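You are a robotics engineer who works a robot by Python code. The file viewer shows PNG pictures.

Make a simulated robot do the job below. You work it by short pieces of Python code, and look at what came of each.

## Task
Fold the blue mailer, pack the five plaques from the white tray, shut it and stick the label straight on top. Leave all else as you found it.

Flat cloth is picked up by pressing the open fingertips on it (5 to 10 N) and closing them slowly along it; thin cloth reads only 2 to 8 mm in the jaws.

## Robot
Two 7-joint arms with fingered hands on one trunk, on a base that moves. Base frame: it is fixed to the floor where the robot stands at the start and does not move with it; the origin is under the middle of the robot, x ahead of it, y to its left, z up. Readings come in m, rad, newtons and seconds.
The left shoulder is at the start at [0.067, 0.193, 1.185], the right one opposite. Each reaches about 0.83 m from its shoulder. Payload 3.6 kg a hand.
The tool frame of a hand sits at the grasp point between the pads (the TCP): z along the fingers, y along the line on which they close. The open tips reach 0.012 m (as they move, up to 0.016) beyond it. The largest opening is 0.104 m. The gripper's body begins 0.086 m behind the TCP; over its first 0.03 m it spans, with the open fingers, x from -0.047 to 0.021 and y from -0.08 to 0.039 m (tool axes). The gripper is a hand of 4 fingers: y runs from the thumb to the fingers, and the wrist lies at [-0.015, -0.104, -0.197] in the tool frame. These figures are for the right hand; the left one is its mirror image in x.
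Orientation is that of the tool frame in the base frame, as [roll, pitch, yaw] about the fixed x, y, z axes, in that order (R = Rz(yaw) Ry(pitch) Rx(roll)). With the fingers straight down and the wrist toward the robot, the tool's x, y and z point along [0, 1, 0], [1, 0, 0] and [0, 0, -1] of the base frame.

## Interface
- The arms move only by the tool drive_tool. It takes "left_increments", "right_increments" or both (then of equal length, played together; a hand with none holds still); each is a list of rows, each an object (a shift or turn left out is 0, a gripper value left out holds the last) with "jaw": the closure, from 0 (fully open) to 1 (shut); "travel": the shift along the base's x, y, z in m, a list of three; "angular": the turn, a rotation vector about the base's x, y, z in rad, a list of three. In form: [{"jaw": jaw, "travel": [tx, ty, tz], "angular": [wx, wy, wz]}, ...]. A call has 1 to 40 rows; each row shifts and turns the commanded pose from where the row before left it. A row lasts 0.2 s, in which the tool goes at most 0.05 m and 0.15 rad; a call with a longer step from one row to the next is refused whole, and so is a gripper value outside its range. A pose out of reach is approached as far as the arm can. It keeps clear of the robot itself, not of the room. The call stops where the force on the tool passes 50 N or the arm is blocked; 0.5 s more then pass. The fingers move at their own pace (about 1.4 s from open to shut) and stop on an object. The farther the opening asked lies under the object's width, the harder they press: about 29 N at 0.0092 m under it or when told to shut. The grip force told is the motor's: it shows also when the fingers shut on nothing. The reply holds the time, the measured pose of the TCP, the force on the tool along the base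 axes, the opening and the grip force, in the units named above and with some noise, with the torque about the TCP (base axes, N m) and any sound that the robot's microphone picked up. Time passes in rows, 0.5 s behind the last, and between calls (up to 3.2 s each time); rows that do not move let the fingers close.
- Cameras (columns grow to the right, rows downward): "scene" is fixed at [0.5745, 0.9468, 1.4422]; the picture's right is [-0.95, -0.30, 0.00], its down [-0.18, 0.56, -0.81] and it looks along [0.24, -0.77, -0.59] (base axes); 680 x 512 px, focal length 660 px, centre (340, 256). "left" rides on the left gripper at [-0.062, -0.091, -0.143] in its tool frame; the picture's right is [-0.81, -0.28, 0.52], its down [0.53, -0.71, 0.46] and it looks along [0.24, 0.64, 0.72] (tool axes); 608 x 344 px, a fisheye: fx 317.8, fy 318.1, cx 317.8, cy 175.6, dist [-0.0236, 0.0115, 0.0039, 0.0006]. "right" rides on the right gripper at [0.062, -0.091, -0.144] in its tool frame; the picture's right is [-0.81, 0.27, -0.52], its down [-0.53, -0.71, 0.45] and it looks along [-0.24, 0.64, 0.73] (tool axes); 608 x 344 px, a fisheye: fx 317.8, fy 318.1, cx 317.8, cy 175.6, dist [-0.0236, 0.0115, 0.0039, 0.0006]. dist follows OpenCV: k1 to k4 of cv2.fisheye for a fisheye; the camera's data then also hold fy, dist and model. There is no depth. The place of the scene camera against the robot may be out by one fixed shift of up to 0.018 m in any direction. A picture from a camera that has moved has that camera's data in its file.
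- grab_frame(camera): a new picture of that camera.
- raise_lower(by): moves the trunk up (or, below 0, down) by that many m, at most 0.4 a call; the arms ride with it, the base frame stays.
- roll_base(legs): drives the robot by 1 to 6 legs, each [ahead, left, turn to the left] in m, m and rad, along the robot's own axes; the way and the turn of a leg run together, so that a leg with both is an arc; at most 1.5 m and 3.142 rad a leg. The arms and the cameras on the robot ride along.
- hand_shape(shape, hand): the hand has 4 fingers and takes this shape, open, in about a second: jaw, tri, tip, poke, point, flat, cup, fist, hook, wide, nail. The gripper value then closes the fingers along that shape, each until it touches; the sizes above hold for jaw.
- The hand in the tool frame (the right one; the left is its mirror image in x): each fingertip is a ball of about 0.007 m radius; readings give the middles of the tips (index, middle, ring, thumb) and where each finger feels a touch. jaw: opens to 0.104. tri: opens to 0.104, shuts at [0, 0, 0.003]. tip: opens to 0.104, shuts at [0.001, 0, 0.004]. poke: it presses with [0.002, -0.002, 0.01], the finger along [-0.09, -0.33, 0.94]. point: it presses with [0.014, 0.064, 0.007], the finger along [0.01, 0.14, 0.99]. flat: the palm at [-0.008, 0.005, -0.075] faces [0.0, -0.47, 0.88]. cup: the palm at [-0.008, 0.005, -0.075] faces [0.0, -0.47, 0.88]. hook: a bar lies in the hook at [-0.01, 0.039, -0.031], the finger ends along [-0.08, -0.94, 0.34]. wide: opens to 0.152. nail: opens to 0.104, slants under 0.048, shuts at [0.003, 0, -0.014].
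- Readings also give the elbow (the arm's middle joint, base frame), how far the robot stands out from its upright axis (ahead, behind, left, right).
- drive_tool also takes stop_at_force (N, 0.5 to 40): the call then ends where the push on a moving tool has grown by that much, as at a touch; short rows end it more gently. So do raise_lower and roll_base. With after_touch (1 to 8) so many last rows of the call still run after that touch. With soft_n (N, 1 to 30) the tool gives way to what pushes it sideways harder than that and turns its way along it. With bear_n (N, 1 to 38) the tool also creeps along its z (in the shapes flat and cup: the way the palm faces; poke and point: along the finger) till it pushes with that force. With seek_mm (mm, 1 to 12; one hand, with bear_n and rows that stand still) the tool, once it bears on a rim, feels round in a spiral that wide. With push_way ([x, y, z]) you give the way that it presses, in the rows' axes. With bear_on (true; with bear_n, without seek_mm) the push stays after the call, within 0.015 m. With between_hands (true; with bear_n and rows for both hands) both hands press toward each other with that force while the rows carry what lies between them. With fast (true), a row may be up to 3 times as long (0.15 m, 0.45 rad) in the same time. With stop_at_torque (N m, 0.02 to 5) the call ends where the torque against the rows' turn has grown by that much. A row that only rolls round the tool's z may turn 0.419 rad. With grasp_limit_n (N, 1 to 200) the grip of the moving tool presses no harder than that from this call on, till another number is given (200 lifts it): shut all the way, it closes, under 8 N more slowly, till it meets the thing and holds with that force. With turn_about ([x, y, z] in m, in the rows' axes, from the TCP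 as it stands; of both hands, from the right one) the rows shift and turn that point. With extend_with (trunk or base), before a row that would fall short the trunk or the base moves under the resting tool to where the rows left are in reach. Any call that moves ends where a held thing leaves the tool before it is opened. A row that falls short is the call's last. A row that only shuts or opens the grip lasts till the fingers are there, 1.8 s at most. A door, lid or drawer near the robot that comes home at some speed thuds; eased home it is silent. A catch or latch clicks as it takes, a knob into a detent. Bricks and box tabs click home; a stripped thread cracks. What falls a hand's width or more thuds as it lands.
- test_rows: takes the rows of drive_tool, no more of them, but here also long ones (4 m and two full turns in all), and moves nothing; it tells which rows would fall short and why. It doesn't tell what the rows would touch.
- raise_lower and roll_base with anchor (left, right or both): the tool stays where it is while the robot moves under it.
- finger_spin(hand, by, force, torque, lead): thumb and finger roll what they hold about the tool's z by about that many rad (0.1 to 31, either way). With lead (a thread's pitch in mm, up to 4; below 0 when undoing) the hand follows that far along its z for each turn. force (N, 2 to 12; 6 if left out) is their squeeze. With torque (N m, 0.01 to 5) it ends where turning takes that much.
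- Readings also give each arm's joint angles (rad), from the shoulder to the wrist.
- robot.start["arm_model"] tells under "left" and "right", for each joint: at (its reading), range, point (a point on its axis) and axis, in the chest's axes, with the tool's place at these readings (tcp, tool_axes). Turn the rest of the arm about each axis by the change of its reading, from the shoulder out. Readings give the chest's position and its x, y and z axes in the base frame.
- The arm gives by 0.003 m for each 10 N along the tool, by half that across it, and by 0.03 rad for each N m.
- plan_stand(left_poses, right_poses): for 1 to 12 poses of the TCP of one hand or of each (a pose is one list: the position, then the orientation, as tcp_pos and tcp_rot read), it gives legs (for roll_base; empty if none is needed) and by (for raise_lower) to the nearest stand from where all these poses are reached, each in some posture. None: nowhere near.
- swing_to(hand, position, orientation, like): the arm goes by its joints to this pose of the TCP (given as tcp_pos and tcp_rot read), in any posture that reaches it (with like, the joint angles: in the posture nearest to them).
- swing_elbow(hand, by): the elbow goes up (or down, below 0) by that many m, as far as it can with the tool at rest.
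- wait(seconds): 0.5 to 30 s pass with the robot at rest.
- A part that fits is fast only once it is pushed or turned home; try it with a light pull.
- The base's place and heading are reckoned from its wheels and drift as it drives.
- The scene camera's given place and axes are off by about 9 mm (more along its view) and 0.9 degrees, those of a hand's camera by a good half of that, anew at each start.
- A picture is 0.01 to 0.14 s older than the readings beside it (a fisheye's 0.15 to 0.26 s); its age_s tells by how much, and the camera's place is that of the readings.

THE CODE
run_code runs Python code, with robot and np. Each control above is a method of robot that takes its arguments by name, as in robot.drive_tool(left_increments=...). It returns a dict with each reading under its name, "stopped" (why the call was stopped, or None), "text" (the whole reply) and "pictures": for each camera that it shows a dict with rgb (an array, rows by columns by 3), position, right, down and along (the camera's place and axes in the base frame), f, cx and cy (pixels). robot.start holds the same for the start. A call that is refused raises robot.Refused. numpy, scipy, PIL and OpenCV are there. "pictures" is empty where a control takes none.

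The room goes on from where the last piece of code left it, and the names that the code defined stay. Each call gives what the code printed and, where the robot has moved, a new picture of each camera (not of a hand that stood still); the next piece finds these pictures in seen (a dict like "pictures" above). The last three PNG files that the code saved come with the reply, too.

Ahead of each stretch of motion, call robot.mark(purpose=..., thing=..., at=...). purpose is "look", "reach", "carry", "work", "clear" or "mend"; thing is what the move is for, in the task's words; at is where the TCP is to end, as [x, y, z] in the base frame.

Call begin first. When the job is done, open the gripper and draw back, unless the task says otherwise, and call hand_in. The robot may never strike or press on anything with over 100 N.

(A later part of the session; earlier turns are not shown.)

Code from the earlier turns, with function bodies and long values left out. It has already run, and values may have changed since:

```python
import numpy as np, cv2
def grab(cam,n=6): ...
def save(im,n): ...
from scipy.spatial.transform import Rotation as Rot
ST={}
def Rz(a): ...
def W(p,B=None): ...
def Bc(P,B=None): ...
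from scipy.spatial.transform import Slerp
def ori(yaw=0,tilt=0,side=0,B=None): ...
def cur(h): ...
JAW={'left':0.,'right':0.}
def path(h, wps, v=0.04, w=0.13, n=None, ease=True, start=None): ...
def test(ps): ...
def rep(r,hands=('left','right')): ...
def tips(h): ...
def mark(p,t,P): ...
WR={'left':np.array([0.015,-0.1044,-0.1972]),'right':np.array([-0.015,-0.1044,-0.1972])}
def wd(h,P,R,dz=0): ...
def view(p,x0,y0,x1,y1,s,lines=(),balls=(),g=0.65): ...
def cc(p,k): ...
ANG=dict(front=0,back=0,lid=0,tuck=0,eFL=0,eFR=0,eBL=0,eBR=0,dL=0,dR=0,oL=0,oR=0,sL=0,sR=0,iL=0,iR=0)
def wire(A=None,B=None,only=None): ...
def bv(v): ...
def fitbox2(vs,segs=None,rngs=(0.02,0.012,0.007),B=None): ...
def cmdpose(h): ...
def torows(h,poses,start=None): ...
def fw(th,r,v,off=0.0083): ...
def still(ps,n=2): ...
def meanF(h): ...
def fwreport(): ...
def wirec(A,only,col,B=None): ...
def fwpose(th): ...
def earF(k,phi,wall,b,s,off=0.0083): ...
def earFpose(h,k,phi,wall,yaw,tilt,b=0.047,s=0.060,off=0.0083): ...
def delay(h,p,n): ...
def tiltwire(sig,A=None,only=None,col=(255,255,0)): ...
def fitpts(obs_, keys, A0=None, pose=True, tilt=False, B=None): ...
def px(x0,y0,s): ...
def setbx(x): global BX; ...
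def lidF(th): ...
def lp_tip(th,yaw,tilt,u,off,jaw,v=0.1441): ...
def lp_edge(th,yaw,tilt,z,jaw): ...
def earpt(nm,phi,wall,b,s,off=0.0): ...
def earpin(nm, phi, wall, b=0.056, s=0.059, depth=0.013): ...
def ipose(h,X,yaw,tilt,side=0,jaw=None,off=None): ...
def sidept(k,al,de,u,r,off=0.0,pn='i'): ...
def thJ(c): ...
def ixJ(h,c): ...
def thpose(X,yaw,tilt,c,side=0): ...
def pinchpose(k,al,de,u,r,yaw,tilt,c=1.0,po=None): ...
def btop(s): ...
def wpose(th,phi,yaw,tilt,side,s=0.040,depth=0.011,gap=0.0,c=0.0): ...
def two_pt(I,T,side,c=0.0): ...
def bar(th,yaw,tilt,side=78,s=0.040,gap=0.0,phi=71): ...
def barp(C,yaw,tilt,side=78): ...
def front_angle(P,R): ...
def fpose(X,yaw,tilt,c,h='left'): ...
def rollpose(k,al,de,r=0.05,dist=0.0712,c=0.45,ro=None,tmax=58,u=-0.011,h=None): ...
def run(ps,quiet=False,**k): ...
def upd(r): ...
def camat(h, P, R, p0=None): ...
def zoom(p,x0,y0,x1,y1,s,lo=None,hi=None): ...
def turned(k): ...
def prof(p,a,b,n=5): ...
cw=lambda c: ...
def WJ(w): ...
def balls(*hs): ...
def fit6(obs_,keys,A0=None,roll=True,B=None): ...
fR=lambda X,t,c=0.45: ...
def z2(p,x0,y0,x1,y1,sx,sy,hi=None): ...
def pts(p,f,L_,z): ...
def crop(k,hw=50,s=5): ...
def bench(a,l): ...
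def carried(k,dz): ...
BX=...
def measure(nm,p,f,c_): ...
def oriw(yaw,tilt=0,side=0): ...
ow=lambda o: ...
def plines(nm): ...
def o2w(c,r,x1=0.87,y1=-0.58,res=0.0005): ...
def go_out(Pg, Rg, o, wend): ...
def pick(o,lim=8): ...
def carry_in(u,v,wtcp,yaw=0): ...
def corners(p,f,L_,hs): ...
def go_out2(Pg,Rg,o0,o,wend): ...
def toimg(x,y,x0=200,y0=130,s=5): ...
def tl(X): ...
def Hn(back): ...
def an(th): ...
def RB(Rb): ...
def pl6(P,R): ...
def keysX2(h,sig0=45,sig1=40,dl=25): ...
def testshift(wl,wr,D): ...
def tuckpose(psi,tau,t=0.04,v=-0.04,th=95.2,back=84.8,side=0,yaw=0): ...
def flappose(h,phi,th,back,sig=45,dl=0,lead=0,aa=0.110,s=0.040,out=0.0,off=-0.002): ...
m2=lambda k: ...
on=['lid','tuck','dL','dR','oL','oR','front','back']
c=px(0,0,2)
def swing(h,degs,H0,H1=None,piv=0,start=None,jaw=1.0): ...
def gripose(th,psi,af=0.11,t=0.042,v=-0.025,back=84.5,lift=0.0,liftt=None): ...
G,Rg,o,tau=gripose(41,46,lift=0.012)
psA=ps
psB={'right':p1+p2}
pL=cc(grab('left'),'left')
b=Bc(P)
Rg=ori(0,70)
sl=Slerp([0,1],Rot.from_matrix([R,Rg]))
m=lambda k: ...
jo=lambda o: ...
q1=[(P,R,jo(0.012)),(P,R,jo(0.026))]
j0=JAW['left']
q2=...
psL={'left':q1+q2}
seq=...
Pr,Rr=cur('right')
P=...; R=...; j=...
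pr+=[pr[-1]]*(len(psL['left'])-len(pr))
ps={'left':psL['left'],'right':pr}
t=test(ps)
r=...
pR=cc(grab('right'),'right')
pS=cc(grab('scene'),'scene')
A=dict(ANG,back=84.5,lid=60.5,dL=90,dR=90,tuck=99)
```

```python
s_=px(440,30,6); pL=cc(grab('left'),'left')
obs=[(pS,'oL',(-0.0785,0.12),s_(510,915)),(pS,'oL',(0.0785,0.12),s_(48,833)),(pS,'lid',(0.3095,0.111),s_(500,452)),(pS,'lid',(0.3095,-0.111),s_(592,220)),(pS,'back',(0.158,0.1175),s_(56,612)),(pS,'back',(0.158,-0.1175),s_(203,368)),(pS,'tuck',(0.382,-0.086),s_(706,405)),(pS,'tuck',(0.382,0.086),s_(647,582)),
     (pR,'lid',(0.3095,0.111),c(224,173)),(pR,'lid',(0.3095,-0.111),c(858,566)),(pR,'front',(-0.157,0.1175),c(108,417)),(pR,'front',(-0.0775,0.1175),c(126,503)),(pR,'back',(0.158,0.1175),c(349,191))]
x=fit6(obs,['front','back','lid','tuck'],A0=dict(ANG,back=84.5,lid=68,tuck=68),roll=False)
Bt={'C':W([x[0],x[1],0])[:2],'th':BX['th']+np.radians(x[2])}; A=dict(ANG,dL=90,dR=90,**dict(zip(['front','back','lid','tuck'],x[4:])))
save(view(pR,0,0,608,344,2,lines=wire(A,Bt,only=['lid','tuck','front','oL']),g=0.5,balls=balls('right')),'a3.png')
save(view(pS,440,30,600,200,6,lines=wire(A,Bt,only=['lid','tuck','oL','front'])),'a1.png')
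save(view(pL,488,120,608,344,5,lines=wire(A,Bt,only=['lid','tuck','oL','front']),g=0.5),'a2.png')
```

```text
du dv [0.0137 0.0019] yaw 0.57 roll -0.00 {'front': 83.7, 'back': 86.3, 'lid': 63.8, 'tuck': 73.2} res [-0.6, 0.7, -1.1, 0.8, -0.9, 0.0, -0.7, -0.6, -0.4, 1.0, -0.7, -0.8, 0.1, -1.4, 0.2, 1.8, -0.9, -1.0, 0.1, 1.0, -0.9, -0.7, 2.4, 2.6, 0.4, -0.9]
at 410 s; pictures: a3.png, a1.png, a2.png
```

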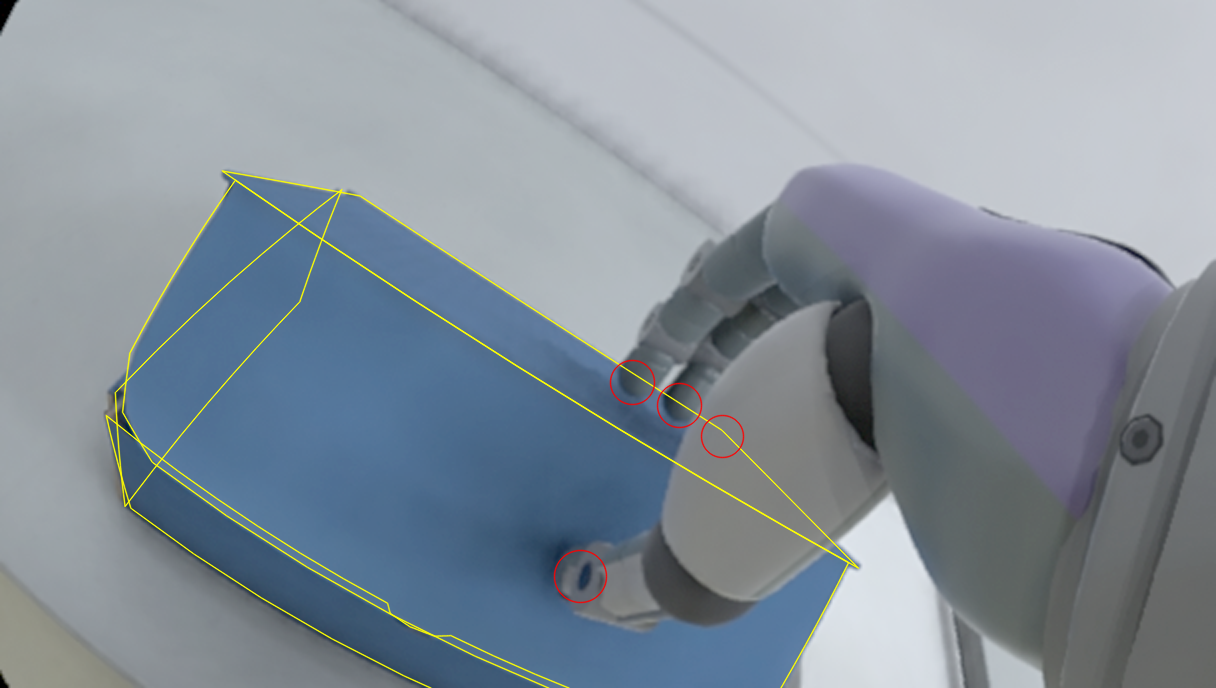

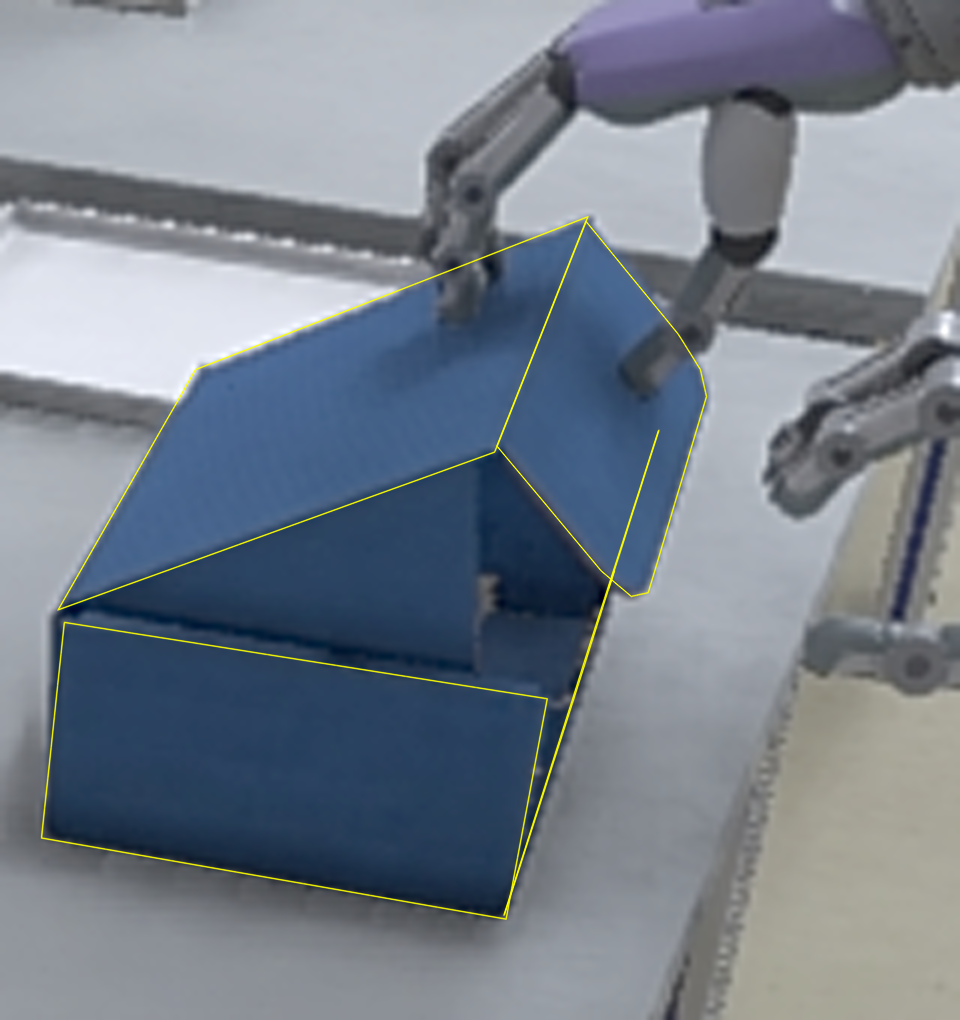

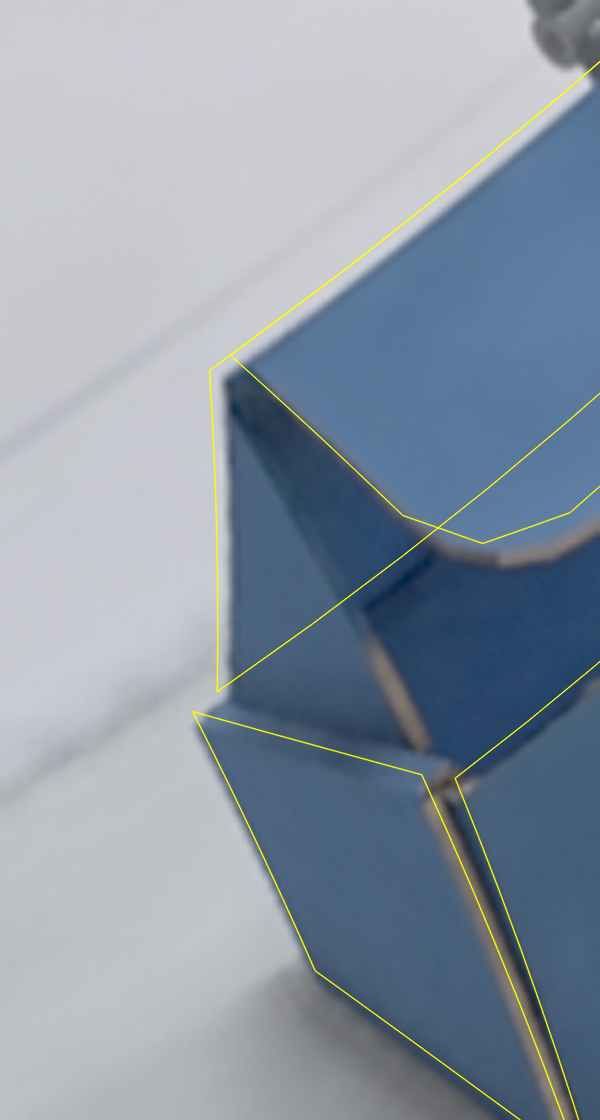

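```python
setbx([0.0137,0.0015,0.5]); ANG.update(front=84,back=86,lid=64,tuck=73,dL=90,dR=90)
for sd in (-15,15): print(sd,(Rz(BX['th']).T@ori(-87,8,sd)[:,2]).round(2))
Rb_=ori(-87,8,-8); 
if (Rz(BX['th']).T@Rb_[:,2])[0]<0: Rb_=ori(-87,8,8)
PL,RL=cur('left'); P,R=cur('right'); sl=Slerp([0,1],Rot.from_matrix([RL,Rb_])); m=lambda k:sl(k).as_matrix()
for D in([0,0,0],[0.10,0,0]):
    wl=[(W([0.03,0.22,0.2]),m(0.45)),(W([0.10,0.10,0.16]),m(0.9)),(W([0.108,0.005,0.11]),Rb_),(W([0.10,0,0.066]),Rb_)]
    wr=[(P,R),gripose(29,99)[:2],gripose(20,96)[:2],(W([-0.04,-0.02,0.095]),ori(0,10))]
    testshift(wl,wr,D)
```

```text
{'C': array([ 0.6335, -0.3804]), 'th': np.float64(-0.07330382858376186)} -4.200000000000001
-15 [-0.25 -0.15 -0.96]
15 [ 0.27 -0.12 -0.96]
wd L [0.4, 0.56, 0.6, 0.61]
wd R [0.36, 0.36, 0.36, 0.39]
{'left': 4, 'right': 4} left hand would fall short: row 4 (row 4: the arm is stretched; short by 0.016 m and 0.0 rad; the last pose is in reach with the trunk moved by -0.05 m; with extend_with the robot looks for a place from which the rows are in reach)
left fingertips at the last pose, as now bent (base frame): [[0.727, -0.415, 0.846], [0.744, -0.415, 0.848], [0.76, -0.415, 0.854], [0.734, -0.361, 0.84]]
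right fingertips at the last pose, as now bent (base frame): [[0.625, -0.395, 0.878], [0.626, -0.412, 0.879], [0.62, -0.429, 0.881], [0.562, -0.396, 0.868]]
wd L [0.32, 0.46, 0.51, 0.51]
wd R [0.27, 0.28, 0.28, 0.31]
{'left': 4, 'right': 4} every row is in reach
left fingertips at the last pose, as now bent (base frame): [[0.628, -0.408, 0.846], [0.644, -0.408, 0.848], [0.661, -0.407, 0.854], [0.635, -0.354, 0.84]]
right fingertips at the last pose, as now bent (base frame): [[0.526, -0.388, 0.878], [0.526, -0.405, 0.879], [0.521, -0.421, 0.881], [0.462, -0.389, 0.868]]
at 410 s; pictures: scene
```

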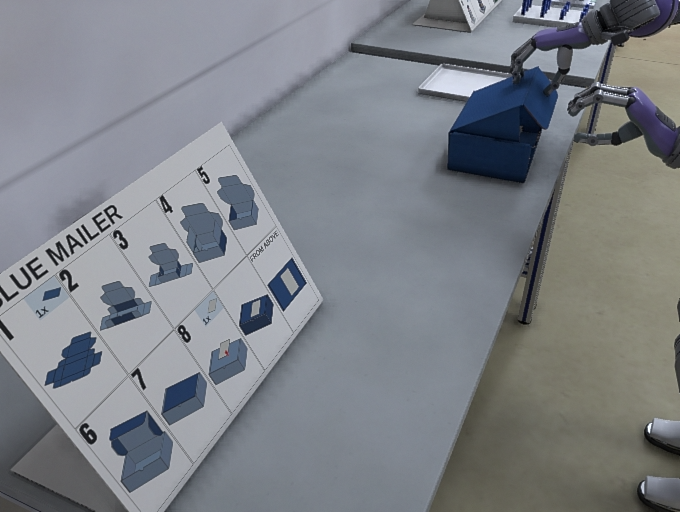

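```python
Rb_=ori(-87,-3,16); sl=Slerp([0,1],Rot.from_matrix([RL,Rb_])); m=lambda k:sl(k).as_matrix()
jl=1-0.05/0.104
ql=path('left',[(W([-0.06,0.25,0.20]),m(0.3),jl),(W([0.045,0.19,0.185]),m(0.68),jl),(W([0.098,0.085,0.15]),m(0.93),jl),(W([0.106,0.012,0.105]),Rb_,jl),(W([0.105,0.002,0.075]),Rb_,jl),(W([0.1025,0.002,0.065]),Rb_,jl)],v=0.04,w=0.14)
t=test({'left':ql})
for P,R,j in ql[4:]:
    o_=0.033
    print(Bc(P).round(3),'thumb',Bc(P+R@[0,-o_,0.003]).round(3),'index',Bc(P+R@[-0.006,o_,0.004]).round(3),'thenar',Bc(P+R@[-0.02,-0.04,-0.06]).round(3),'cam',Bc(P+R@[-0.062,-0.091,-0.143]).round(3),'wrist',Bc(P+R@WR['left']).round(3),round(wd('left',P,R),3))
P,R=cur('right'); print('R cam',Bc(P+R@[0.062,-0.091,-0.144]).round(3),'R wrist',Bc(P+R@WR['right']).round(3),tips('right').round(3),'elbows',Bc(ST['left_elbow']).round(2),Bc(ST['right_elbow']).round(2))
```

```text
{'left': 17} every row is in reach
left fingertips at the last pose, as now bent (base frame): [[0.731, -0.413, 0.839], [0.747, -0.413, 0.844], [0.762, -0.414, 0.852], [0.737, -0.359, 0.845]]
[-0.051  0.248  0.2  ] thumb [-0.064  0.263  0.174] index [-0.034  0.226  0.22 ] thenar [-0.125  0.259  0.201] cam [-0.231  0.26   0.201] wrist [-0.248  0.342  0.247] 0.321
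[-0.029  0.24   0.198] thumb [-0.042  0.259  0.174] index [-0.013  0.216  0.216] thenar [-0.102  0.258  0.205] cam [-0.207  0.267  0.212] wrist [-0.215  0.346  0.265] 0.342
[-0.008  0.23   0.196] thumb [-0.021  0.252  0.174] index [0.007 0.203 0.21 ] thenar [-0.078  0.253  0.208] cam [-0.182  0.27   0.222] wrist [-0.18   0.344  0.282] 0.365
[0.013 0.217 0.192] thumb [0.001 0.242 0.174] index [0.026 0.188 0.204] thenar [-0.054  0.244  0.211] cam [-0.155  0.269  0.232] wrist [-0.144  0.337  0.298] 0.39
[0.032 0.202 0.188] thumb [0.021 0.229 0.172] index [0.043 0.171 0.196] thenar [-0.031  0.233  0.213] cam [-0.129  0.263  0.242] wrist [-0.108  0.324  0.312] 0.416
[0.05  0.184 0.183] thumb [0.04  0.213 0.17 ] index [0.059 0.152 0.188] thenar [-0.009  0.217  0.214] cam [-0.102  0.253  0.252] wrist [-0.072  0.306  0.325] 0.444
[0.069 0.156 0.175] thumb [0.061 0.187 0.165] index [0.075 0.123 0.177] thenar [0.015 0.192 0.212] cam [-0.072  0.231  0.259] wrist [-0.034  0.275  0.334] 0.474
[0.087 0.122 0.164] thumb [0.081 0.154 0.157] index [0.09  0.089 0.163] thenar [0.037 0.158 0.207] cam [-0.043  0.201  0.262] wrist [0.003 0.235 0.338] 0.507
[0.098 0.088 0.151] thumb [0.094 0.12  0.147] index [0.098 0.054 0.147] thenar [0.054 0.124 0.2  ] cam [-0.02   0.168  0.263] wrist [0.033 0.192 0.338] 0.537
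[0.102 0.053 0.136] thumb [0.1   0.085 0.133] index [0.101 0.019 0.13 ] thenar [0.061 0.088 0.187] cam [-0.009  0.132  0.253] wrist [0.046 0.151 0.328] 0.555
[0.105 0.02  0.115] thumb [0.104 0.053 0.113] index [ 0.103 -0.013  0.108] thenar [0.067 0.055 0.168] cam [-0.     0.1    0.238] wrist [0.057 0.114 0.312] 0.574
[0.106 0.003 0.083] thumb [0.105 0.036 0.082] index [ 0.103 -0.03   0.076] thenar [0.068 0.038 0.138] cam [0.002 0.082 0.208] wrist [0.061 0.095 0.282] 0.586
[0.103 0.002 0.065] thumb [0.102 0.035 0.064] index [ 0.1   -0.031  0.058] thenar [0.065 0.037 0.119] cam [-0.001  0.081  0.19 ] wrist [0.058 0.094 0.264] 0.587
R cam [-0.174  0.037  0.259] R wrist [-0.202 -0.04   0.306] [[-0.018 -0.02   0.149]
 [-0.016 -0.037  0.15 ]
 [-0.021 -0.054  0.152]
 [-0.079 -0.025  0.133]] elbows [-0.51  0.51  0.28] [-0.29 -0.31  0.26]
at 410 s; pictures: scene
```

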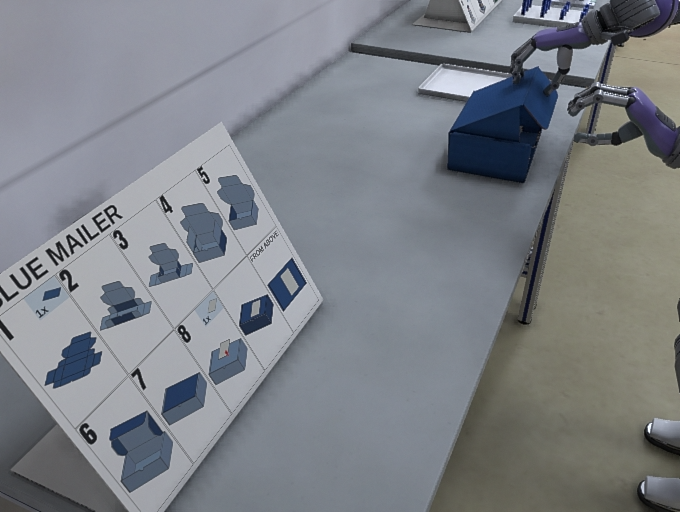

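```python
mark('reach','back wall of the mailer',ql[-1][0]); r=run({'left':ql}); rep(r,['right'])
pR=cc(grab('right'),'right'); pS=cc(grab('scene'),'scene'); pL=cc(grab('left'),'left')
save(view(pR,0,0,608,344,2,lines=wire(only=['lid','tuck','front','oL']),g=0.5,balls=balls('right','left')),'a3.png')
save(view(pS,420,30,600,200,5,lines=wire(only=['lid','tuck','oL','front'])),'a1.png')
save(view(pL,0,0,608,344,2,lines=wire(only=['lid','tuck','back']),g=0.5,balls=balls('left')),'a2.png')
```

```text
t 414.2 stopped: None
  left box [0.1049 0.0017 0.0657] F [ 0.1 -0.1  1.5] M [-0.02  0.02  0.03] w 0.0484 gf 0.0
    tips [[0.1021, -0.0304, 0.0585], [0.118, -0.0297, 0.0632], [0.133, -0.0291, 0.0722], [0.1045, 0.0334, 0.0643]]
  * left_touch [[-0.0155, 0.0393, -0.0182], None, None, None]
  * right_touch [None, None, None, [-0.0001, -0.0296, 0.0085]]
  * left joints allow a turn about the tool's z of [0.0, -0.524]
t 414.2 stopped: None
  right box [-0.0484 -0.0254  0.1443] F [-1.3 -0.4  2.2] M [-0.01  0.07  0.  ] w 0.0494 gf 0.0
    tips [[-0.018, -0.0197, 0.1487], [-0.0158, -0.0371, 0.1494], [-0.0204, -0.0535, 0.1514], [-0.0781, -0.0255, 0.1331]]
  * left_touch [[-0.0155, 0.0393, -0.0182], None, None, None]
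  * right_touch [None, None, None, [-0.0001, -0.0296, 0.0085]]
  * left joints allow a turn about the tool's z of [0.0, -0.524]
at 414 s; pictures: scene, left, a3.png, a1.png, a2.png
```

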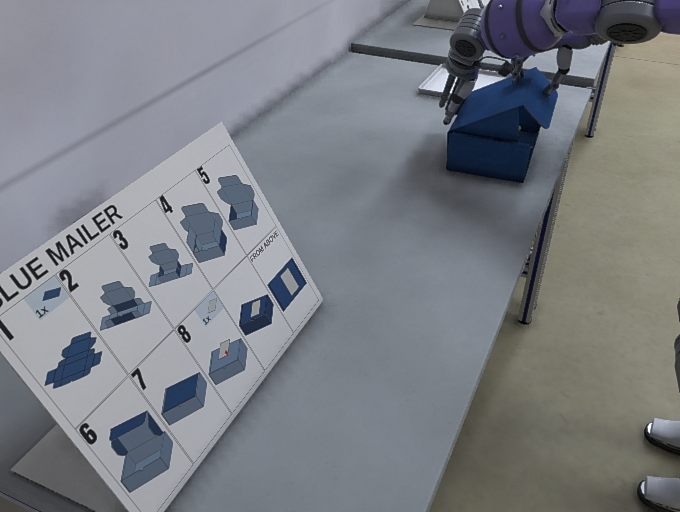

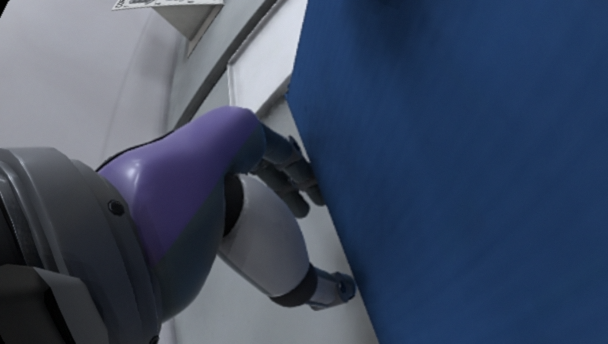

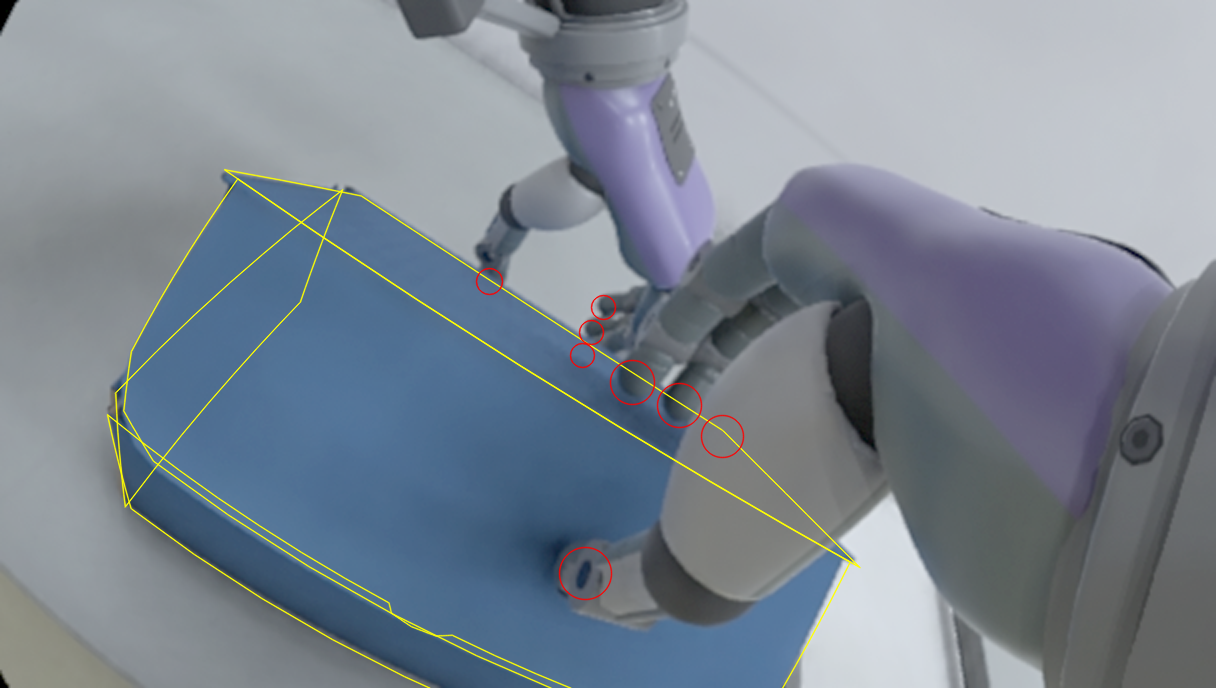

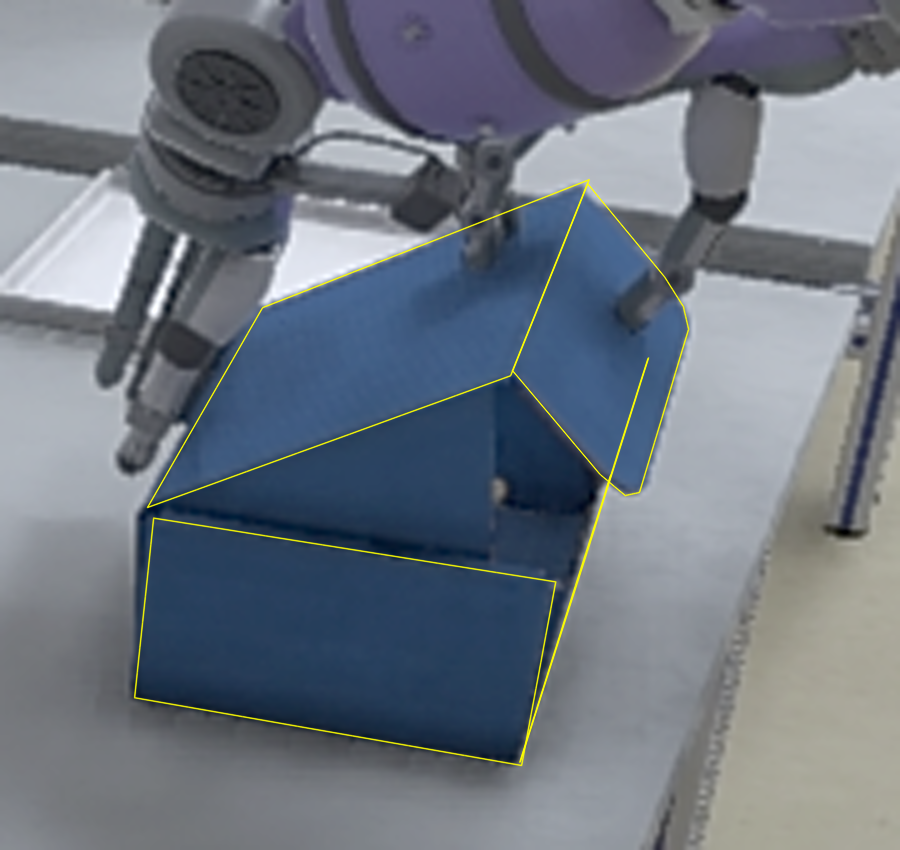

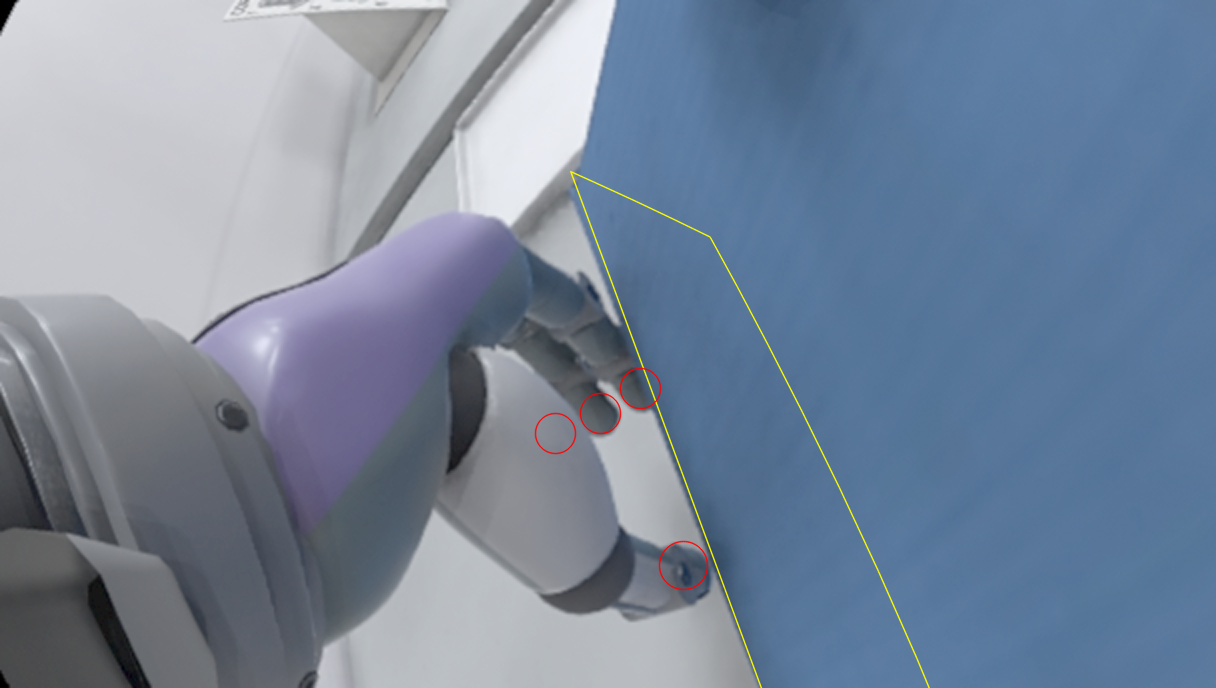

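```python
P,R=cmdpose('right'); b=Bc(P); j=JAW['right']
pr=[(W(b+[du,0,dw]),R,j) for du,dw in[(0.002,-0.0012),(0.006,-0.0035),(0.010,-0.0055),(0.014,-0.007),(0.017,-0.008)]]
mark('work','tuck flap of the mailer',pr[-1][0]); r=run({'right':pr},stop_at_force=12); rep(r,['left'])
pR=cc(grab('right'),'right'); pS=cc(grab('scene'),'scene'); A=dict(ANG,tuck=100)
save(view(pR,0,0,608,344,2,lines=wire(A,only=['lid','tuck','front','oL']),g=0.5,balls=balls('right')),'a3.png')
save(view(pS,430,40,590,200,6,lines=wire(A,only=['lid','tuck','oL','front'])),'a1.png')
```

```text
t 415.7 stopped: None
  right box [-0.0329 -0.0262  0.1367] F [-4.3 -0.2  0.9] M [0.   0.12 0.04] w 0.051 gf 0.2
    tips [[-0.0025, -0.0206, 0.141], [-0.0003, -0.038, 0.1417], [-0.0049, -0.0544, 0.1438], [-0.0659, -0.0261, 0.1242]]
  * left_touch [[-0.0131, 0.0401, -0.0181], None, None, None]
  * right_touch [None, None, None, [0.0001, -0.0307, 0.0066]]
  * right joints allow a turn about the tool's z of [0.698, -3.665]
t 415.7 stopped: None
  left box [0.1049 0.0021 0.0658] F [ 3.6 -0.   0.6] M [-0.01  0.12  0.13] w 0.049 gf 0.1
    tips [[0.1029, -0.0299, 0.059], [0.1182, -0.0293, 0.0634], [0.1332, -0.0286, 0.0725], [0.1045, 0.0338, 0.0643]]
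  * left_touch [[-0.0131, 0.0401, -0.0181], None, None, None]
  * right_touch [None, None, None, [0.0001, -0.0307, 0.0066]]
  * right joints allow a turn about the tool's z of [0.698, -3.665]
at 416 s; pictures: scene, right, a3.png, a1.png
```

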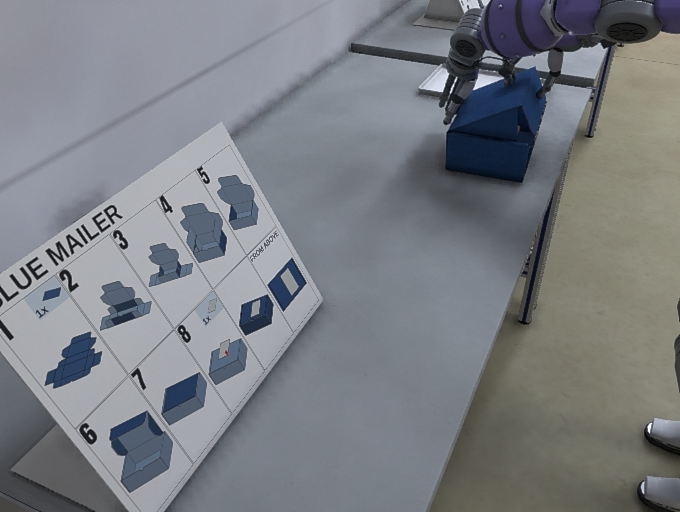

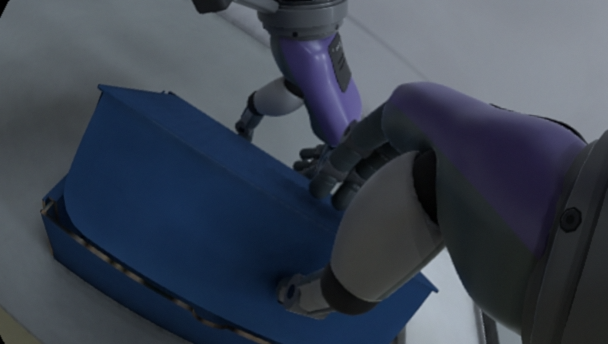

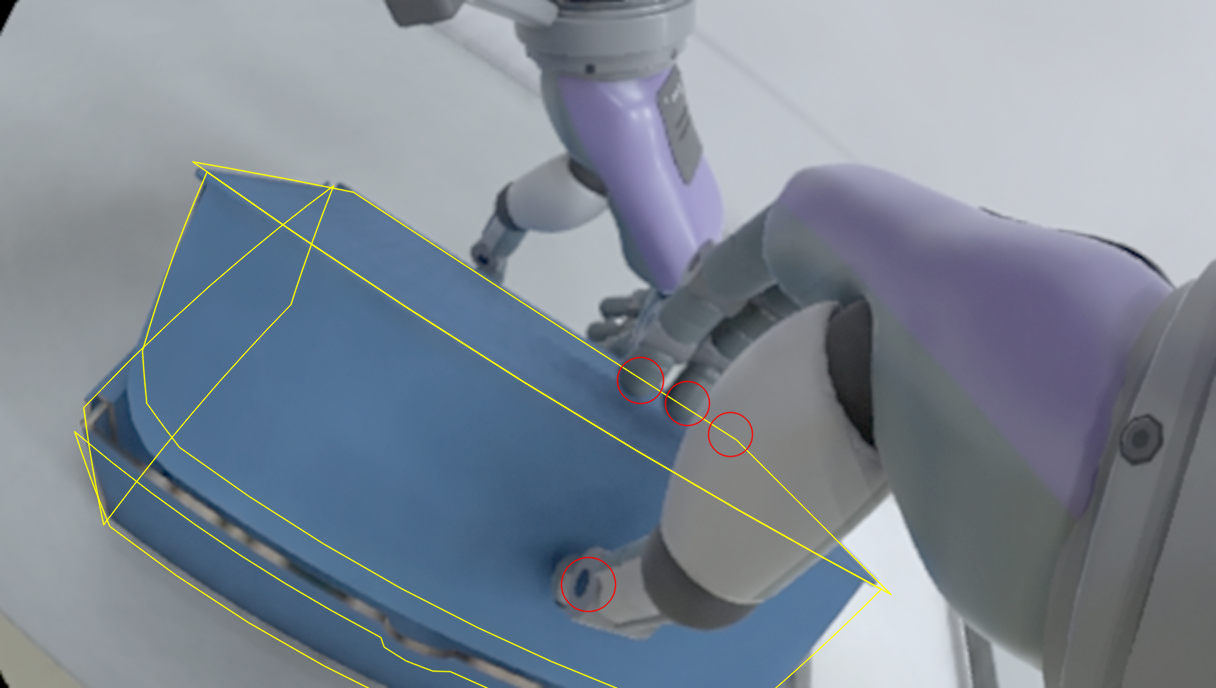

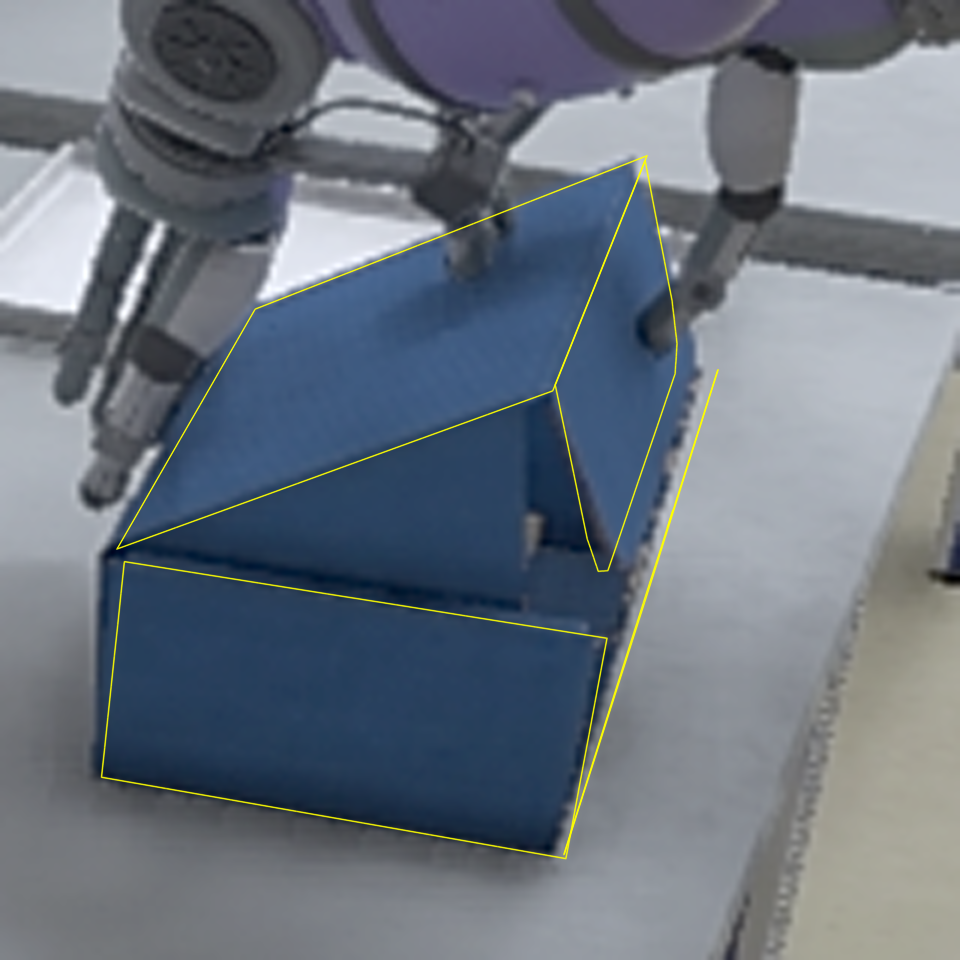

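```python
b2=Bc(pr[-1][0]); 
rows=[{'travel':(Rz(BX['th'])@np.array([du,0,dw])).tolist()} for du,dw in[(0.003,-0.001),(0.003,-0.001),(0.002,-0.001)]]
mark('work','tuck flap of the mailer',W(b2+[0.008,0,-0.003]))
r=upd(robot.drive_tool(right_increments=rows,stop_at_force=10)); rep(r)
pR=cc(grab('right'),'right'); pS=cc(grab('scene',10),'scene')
save(view(pR,0,60,360,344,3,g=0.5),'a3.png')
save(view(pS,440,50,570,190,8,g=0.5),'a1.png')
```

```text
t 416.7 stopped: None
  left box [0.1053 0.0023 0.066 ] F [4.  0.2 0.1] M [-0.05  0.07  0.16] w 0.0494 gf 0.0
    tips [[0.1023, -0.0292, 0.0584], [0.1187, -0.0291, 0.0635], [0.1337, -0.0283, 0.0726], [0.1048, 0.0339, 0.0646]]
  right box [-0.0235 -0.0263  0.1334] F [-6.9 -0.2  3.1] M [0.01 0.12 0.01] w 0.05 gf 0.1
    tips [[0.0069, -0.0206, 0.1377], [0.009, -0.038, 0.1384], [0.0045, -0.0544, 0.1404], [-0.0547, -0.0262, 0.122]]
  * left_touch [[-0.0128, 0.039, -0.0168], None, None, None]
  * right_touch [None, None, None, [-0.0004, -0.0285, 0.006]]
  * right joints allow a turn about the tool's z of [0.698, -3.665]
at 417 s; pictures: scene, right, a3.png, a1.png
```

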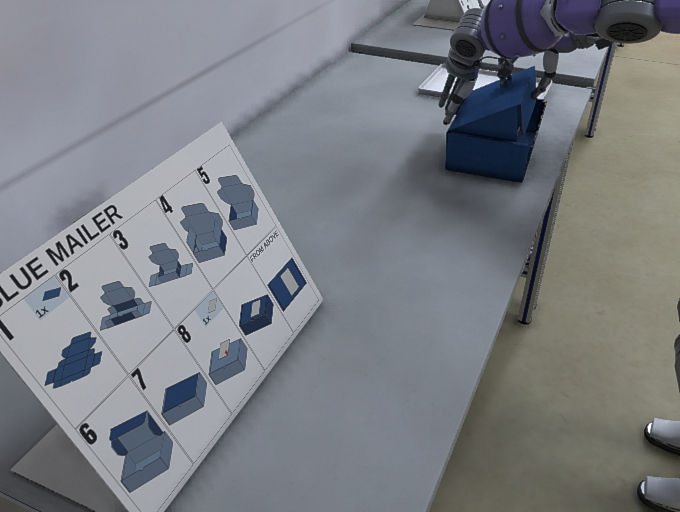

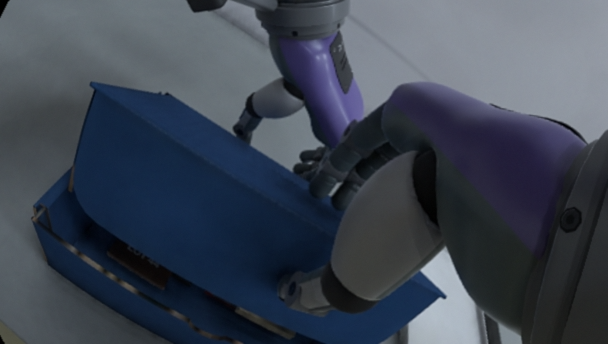

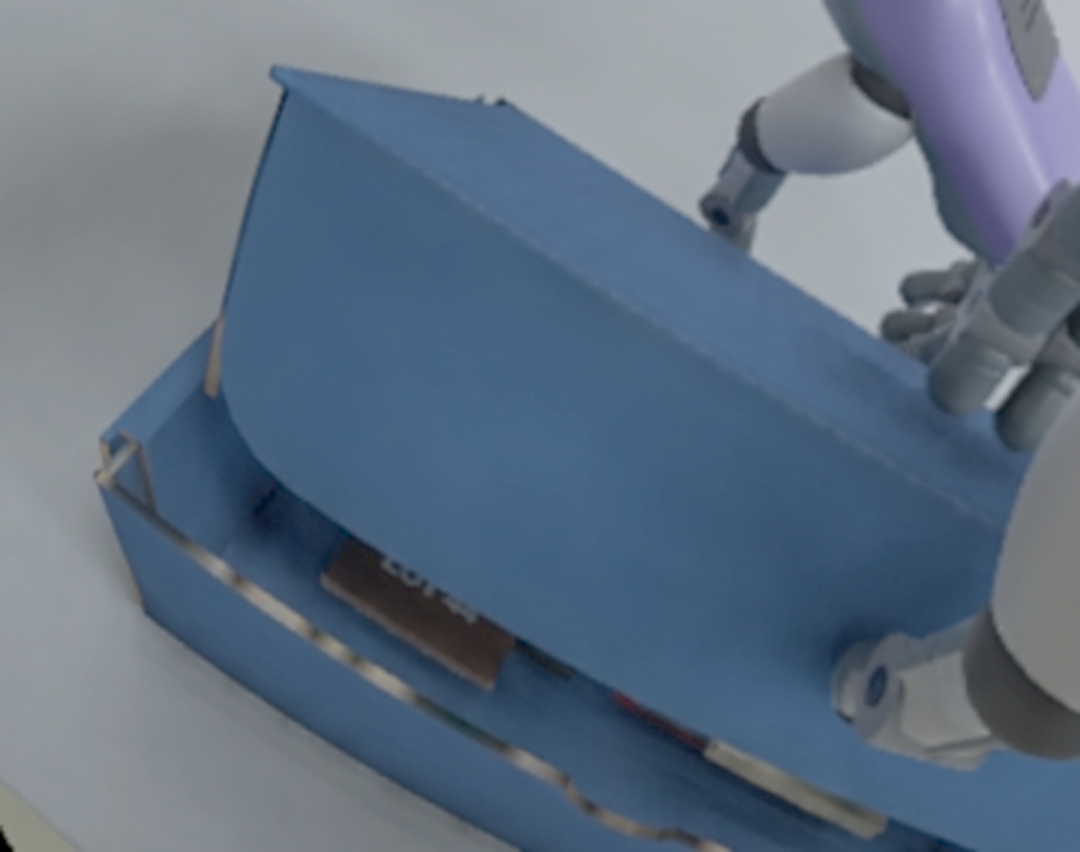

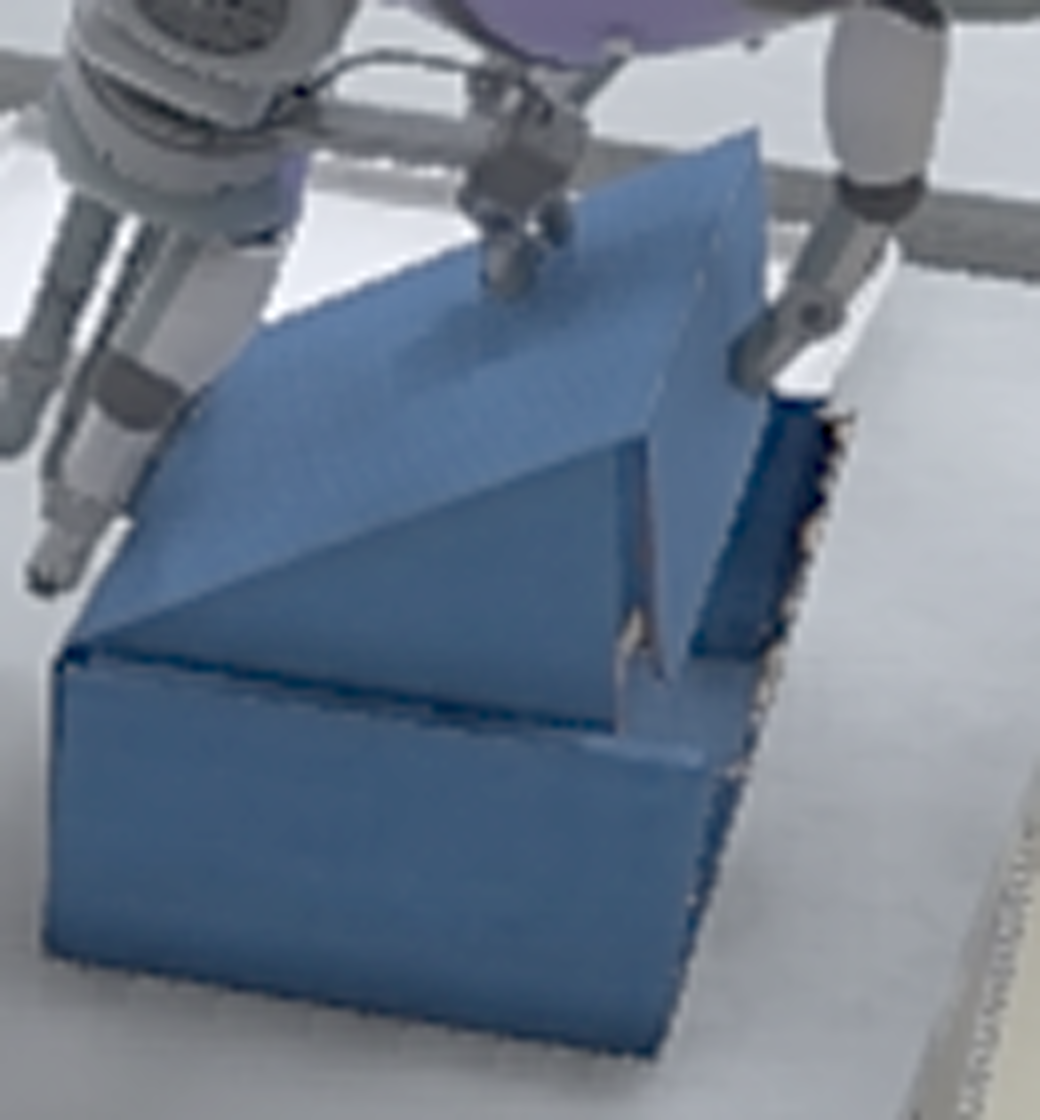

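```python
setbx([0.002,0,0]); H=Hn(85.5)
P,R=cur('right'); st=(P,R); j=JAW['right']; pr=[]
for d,e in[(1.5,0.0),(4,0.001),(7,0.002),(10,0.003)]:
    Q,S,_=swing('right',[d],H,start=st)[0]; pr.append((Q+Rz(BX['th'])@[-e,0,0],S,j))
fi=Bc(pr[-1][0]+pr[-1][1]@[0,0.033,0.004]); print('finger',fi.round(4),'polar',np.hypot(*(fi-H)[[0,2]]).round(4),np.degrees(np.arctan2(fi[2]-H[2],H[0]-fi[0])).round(1))
def fingpose(th,tau,o,af=0.098,v=-0.026):
    a,n=an(th); R=ori(0,tau); return (W(H+af*a-0.008*n+[0,v,0])-R@[0,o/2+0.008,0.004],R,ow(o))
pr+=[fingpose(*k) for k in[(18,19,0.054),(16,11,0.058),(13,3,0.062),(10,-4,0.062),(7,-9,0.062),(4,-12,0.062)]]
for P_,R_,j_ in pr: o_=0.152*(1-j_)/2+0.008; print(Bc(P_).round(3),'thumb',Bc(P_+R_@[0,-o_,0.003]).round(3),'finger',Bc(P_+R_@[0,o_,0.004]).round(3),'wrist',Bc(P_+R_@WR['right']).round(3),'cam',Bc(P_+R_@[0.062,-0.091,-0.144]).round(3))
ps={'right':pr}; t=test(ps); print(Bc(ST['left_elbow']).round(2))
```

```text
{'C': array([ 0.6355, -0.3806]), 'th': np.float64(-0.07330382858376186)} -4.200000000000001
finger [-0.0045 -0.0265  0.1242] polar 0.0981 26.4
[-0.027 -0.026  0.131] thumb [-0.058 -0.026  0.118] finger [ 0.006 -0.027  0.136] wrist [-0.184 -0.041  0.289] cam [-0.155  0.036  0.242]
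[-0.03  -0.026  0.126] thumb [-0.061 -0.026  0.112] finger [ 0.003 -0.027  0.133] wrist [-0.194 -0.041  0.277] cam [-0.163  0.036  0.232]
[-0.033 -0.026  0.12 ] thumb [-0.063 -0.026  0.104] finger [-0.001 -0.027  0.129] wrist [-0.205 -0.041  0.262] cam [-0.172  0.036  0.219]
[-0.036 -0.026  0.114] thumb [-0.065 -0.026  0.097] finger [-0.004 -0.027  0.124] wrist [-0.215 -0.041  0.247] cam [-0.179  0.036  0.205]
[-0.042 -0.026  0.111] thumb [-0.074 -0.026  0.097] finger [-0.007 -0.026  0.119] wrist [-0.205 -0.041  0.263] cam [-0.175  0.036  0.217]
[-0.046 -0.026  0.112] thumb [-0.081 -0.026  0.102] finger [-0.009 -0.026  0.115] wrist [-0.186 -0.041  0.286] cam [-0.163  0.036  0.236]
[-0.049 -0.026  0.112] thumb [-0.088 -0.026  0.107] finger [-0.01  -0.026  0.11 ] wrist [-0.164 -0.041  0.304] cam [-0.148  0.036  0.251]
[-0.05  -0.026  0.112] thumb [-0.089 -0.026  0.112] finger [-0.012 -0.026  0.106] wrist [-0.141 -0.041  0.316] cam [-0.131  0.036  0.262]
[-0.051 -0.026  0.111] thumb [-0.09  -0.026  0.114] finger [-0.013 -0.026  0.101] wrist [-0.123 -0.041  0.322] cam [-0.118  0.036  0.267]
[-0.051 -0.026  0.107] thumb [-0.09  -0.026  0.113] finger [-0.014 -0.026  0.095] wrist [-0.112 -0.041  0.322] cam [-0.11   0.036  0.267]
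{'right': 10} every row is in reach
right fingertips at the last pose, as now bent (base frame): [[0.613, -0.399, 0.88], [0.614, -0.416, 0.88], [0.609, -0.433, 0.883], [0.551, -0.4, 0.894]]
[-0.19  0.2   0.37]
at 417 s; pictures: scene
```

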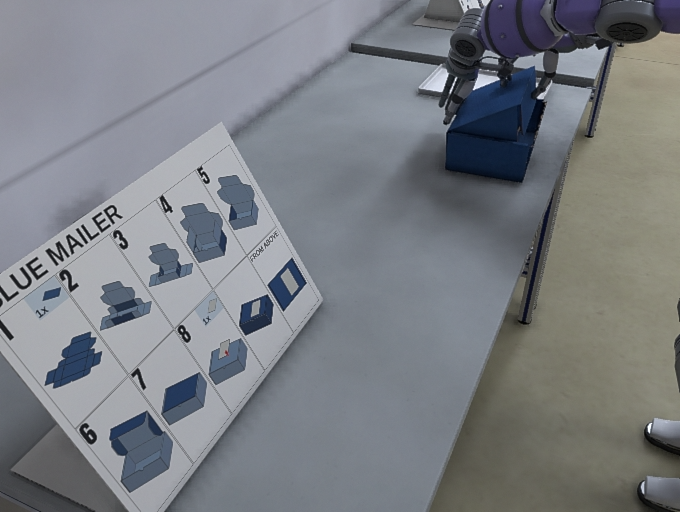

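```python
mark('work','lid of the mailer',fingpose(-1,-12,0.062)[0]); r=run(ps,stop_at_force=14); rep(r,['left'])
pR=cc(grab('right'),'right'); pS=cc(grab('scene',10),'scene')
save(view(pR,0,60,420,344,3,g=0.5),'a3.png')
save(view(pS,440,50,570,190,8,g=0.5,lines=wire(dict(ANG,lid=90,tuck=90),only=['lid'])),'a1.png')
```

```text
t 419.5 stopped: None
  right box [-0.0511 -0.026   0.1097] F [ 0.9 -0.4  1.9] M [ 0.02 -0.12  0.02] w 0.0608 gf 0.1
    tips [[-0.0144, -0.02, 0.0987], [-0.0138, -0.0374, 0.0979], [-0.0127, -0.0543, 0.1002], [-0.0889, -0.0258, 0.1149]]
  * right_touch [None, [-0.0091, 0.0394, 0.0118], None, None]
  * right joints allow a turn about the tool's z of [0.524, -2.094]
t 419.5 stopped: None
  left box [0.1025 0.0018 0.0656] F [-0.9  0.2  0.2] M [-0.    0.01 -0.01] w 0.0494 gf 0.0
    tips [[0.098, -0.0297, 0.0587], [0.1157, -0.0296, 0.0631], [0.1307, -0.029, 0.0722], [0.1021, 0.0334, 0.0642]]
  * right_touch [None, [-0.0091, 0.0394, 0.0118], None, None]
  * right joints allow a turn about the tool's z of [0.524, -2.094]
at 420 s; pictures: scene, right, a3.png, a1.png
```

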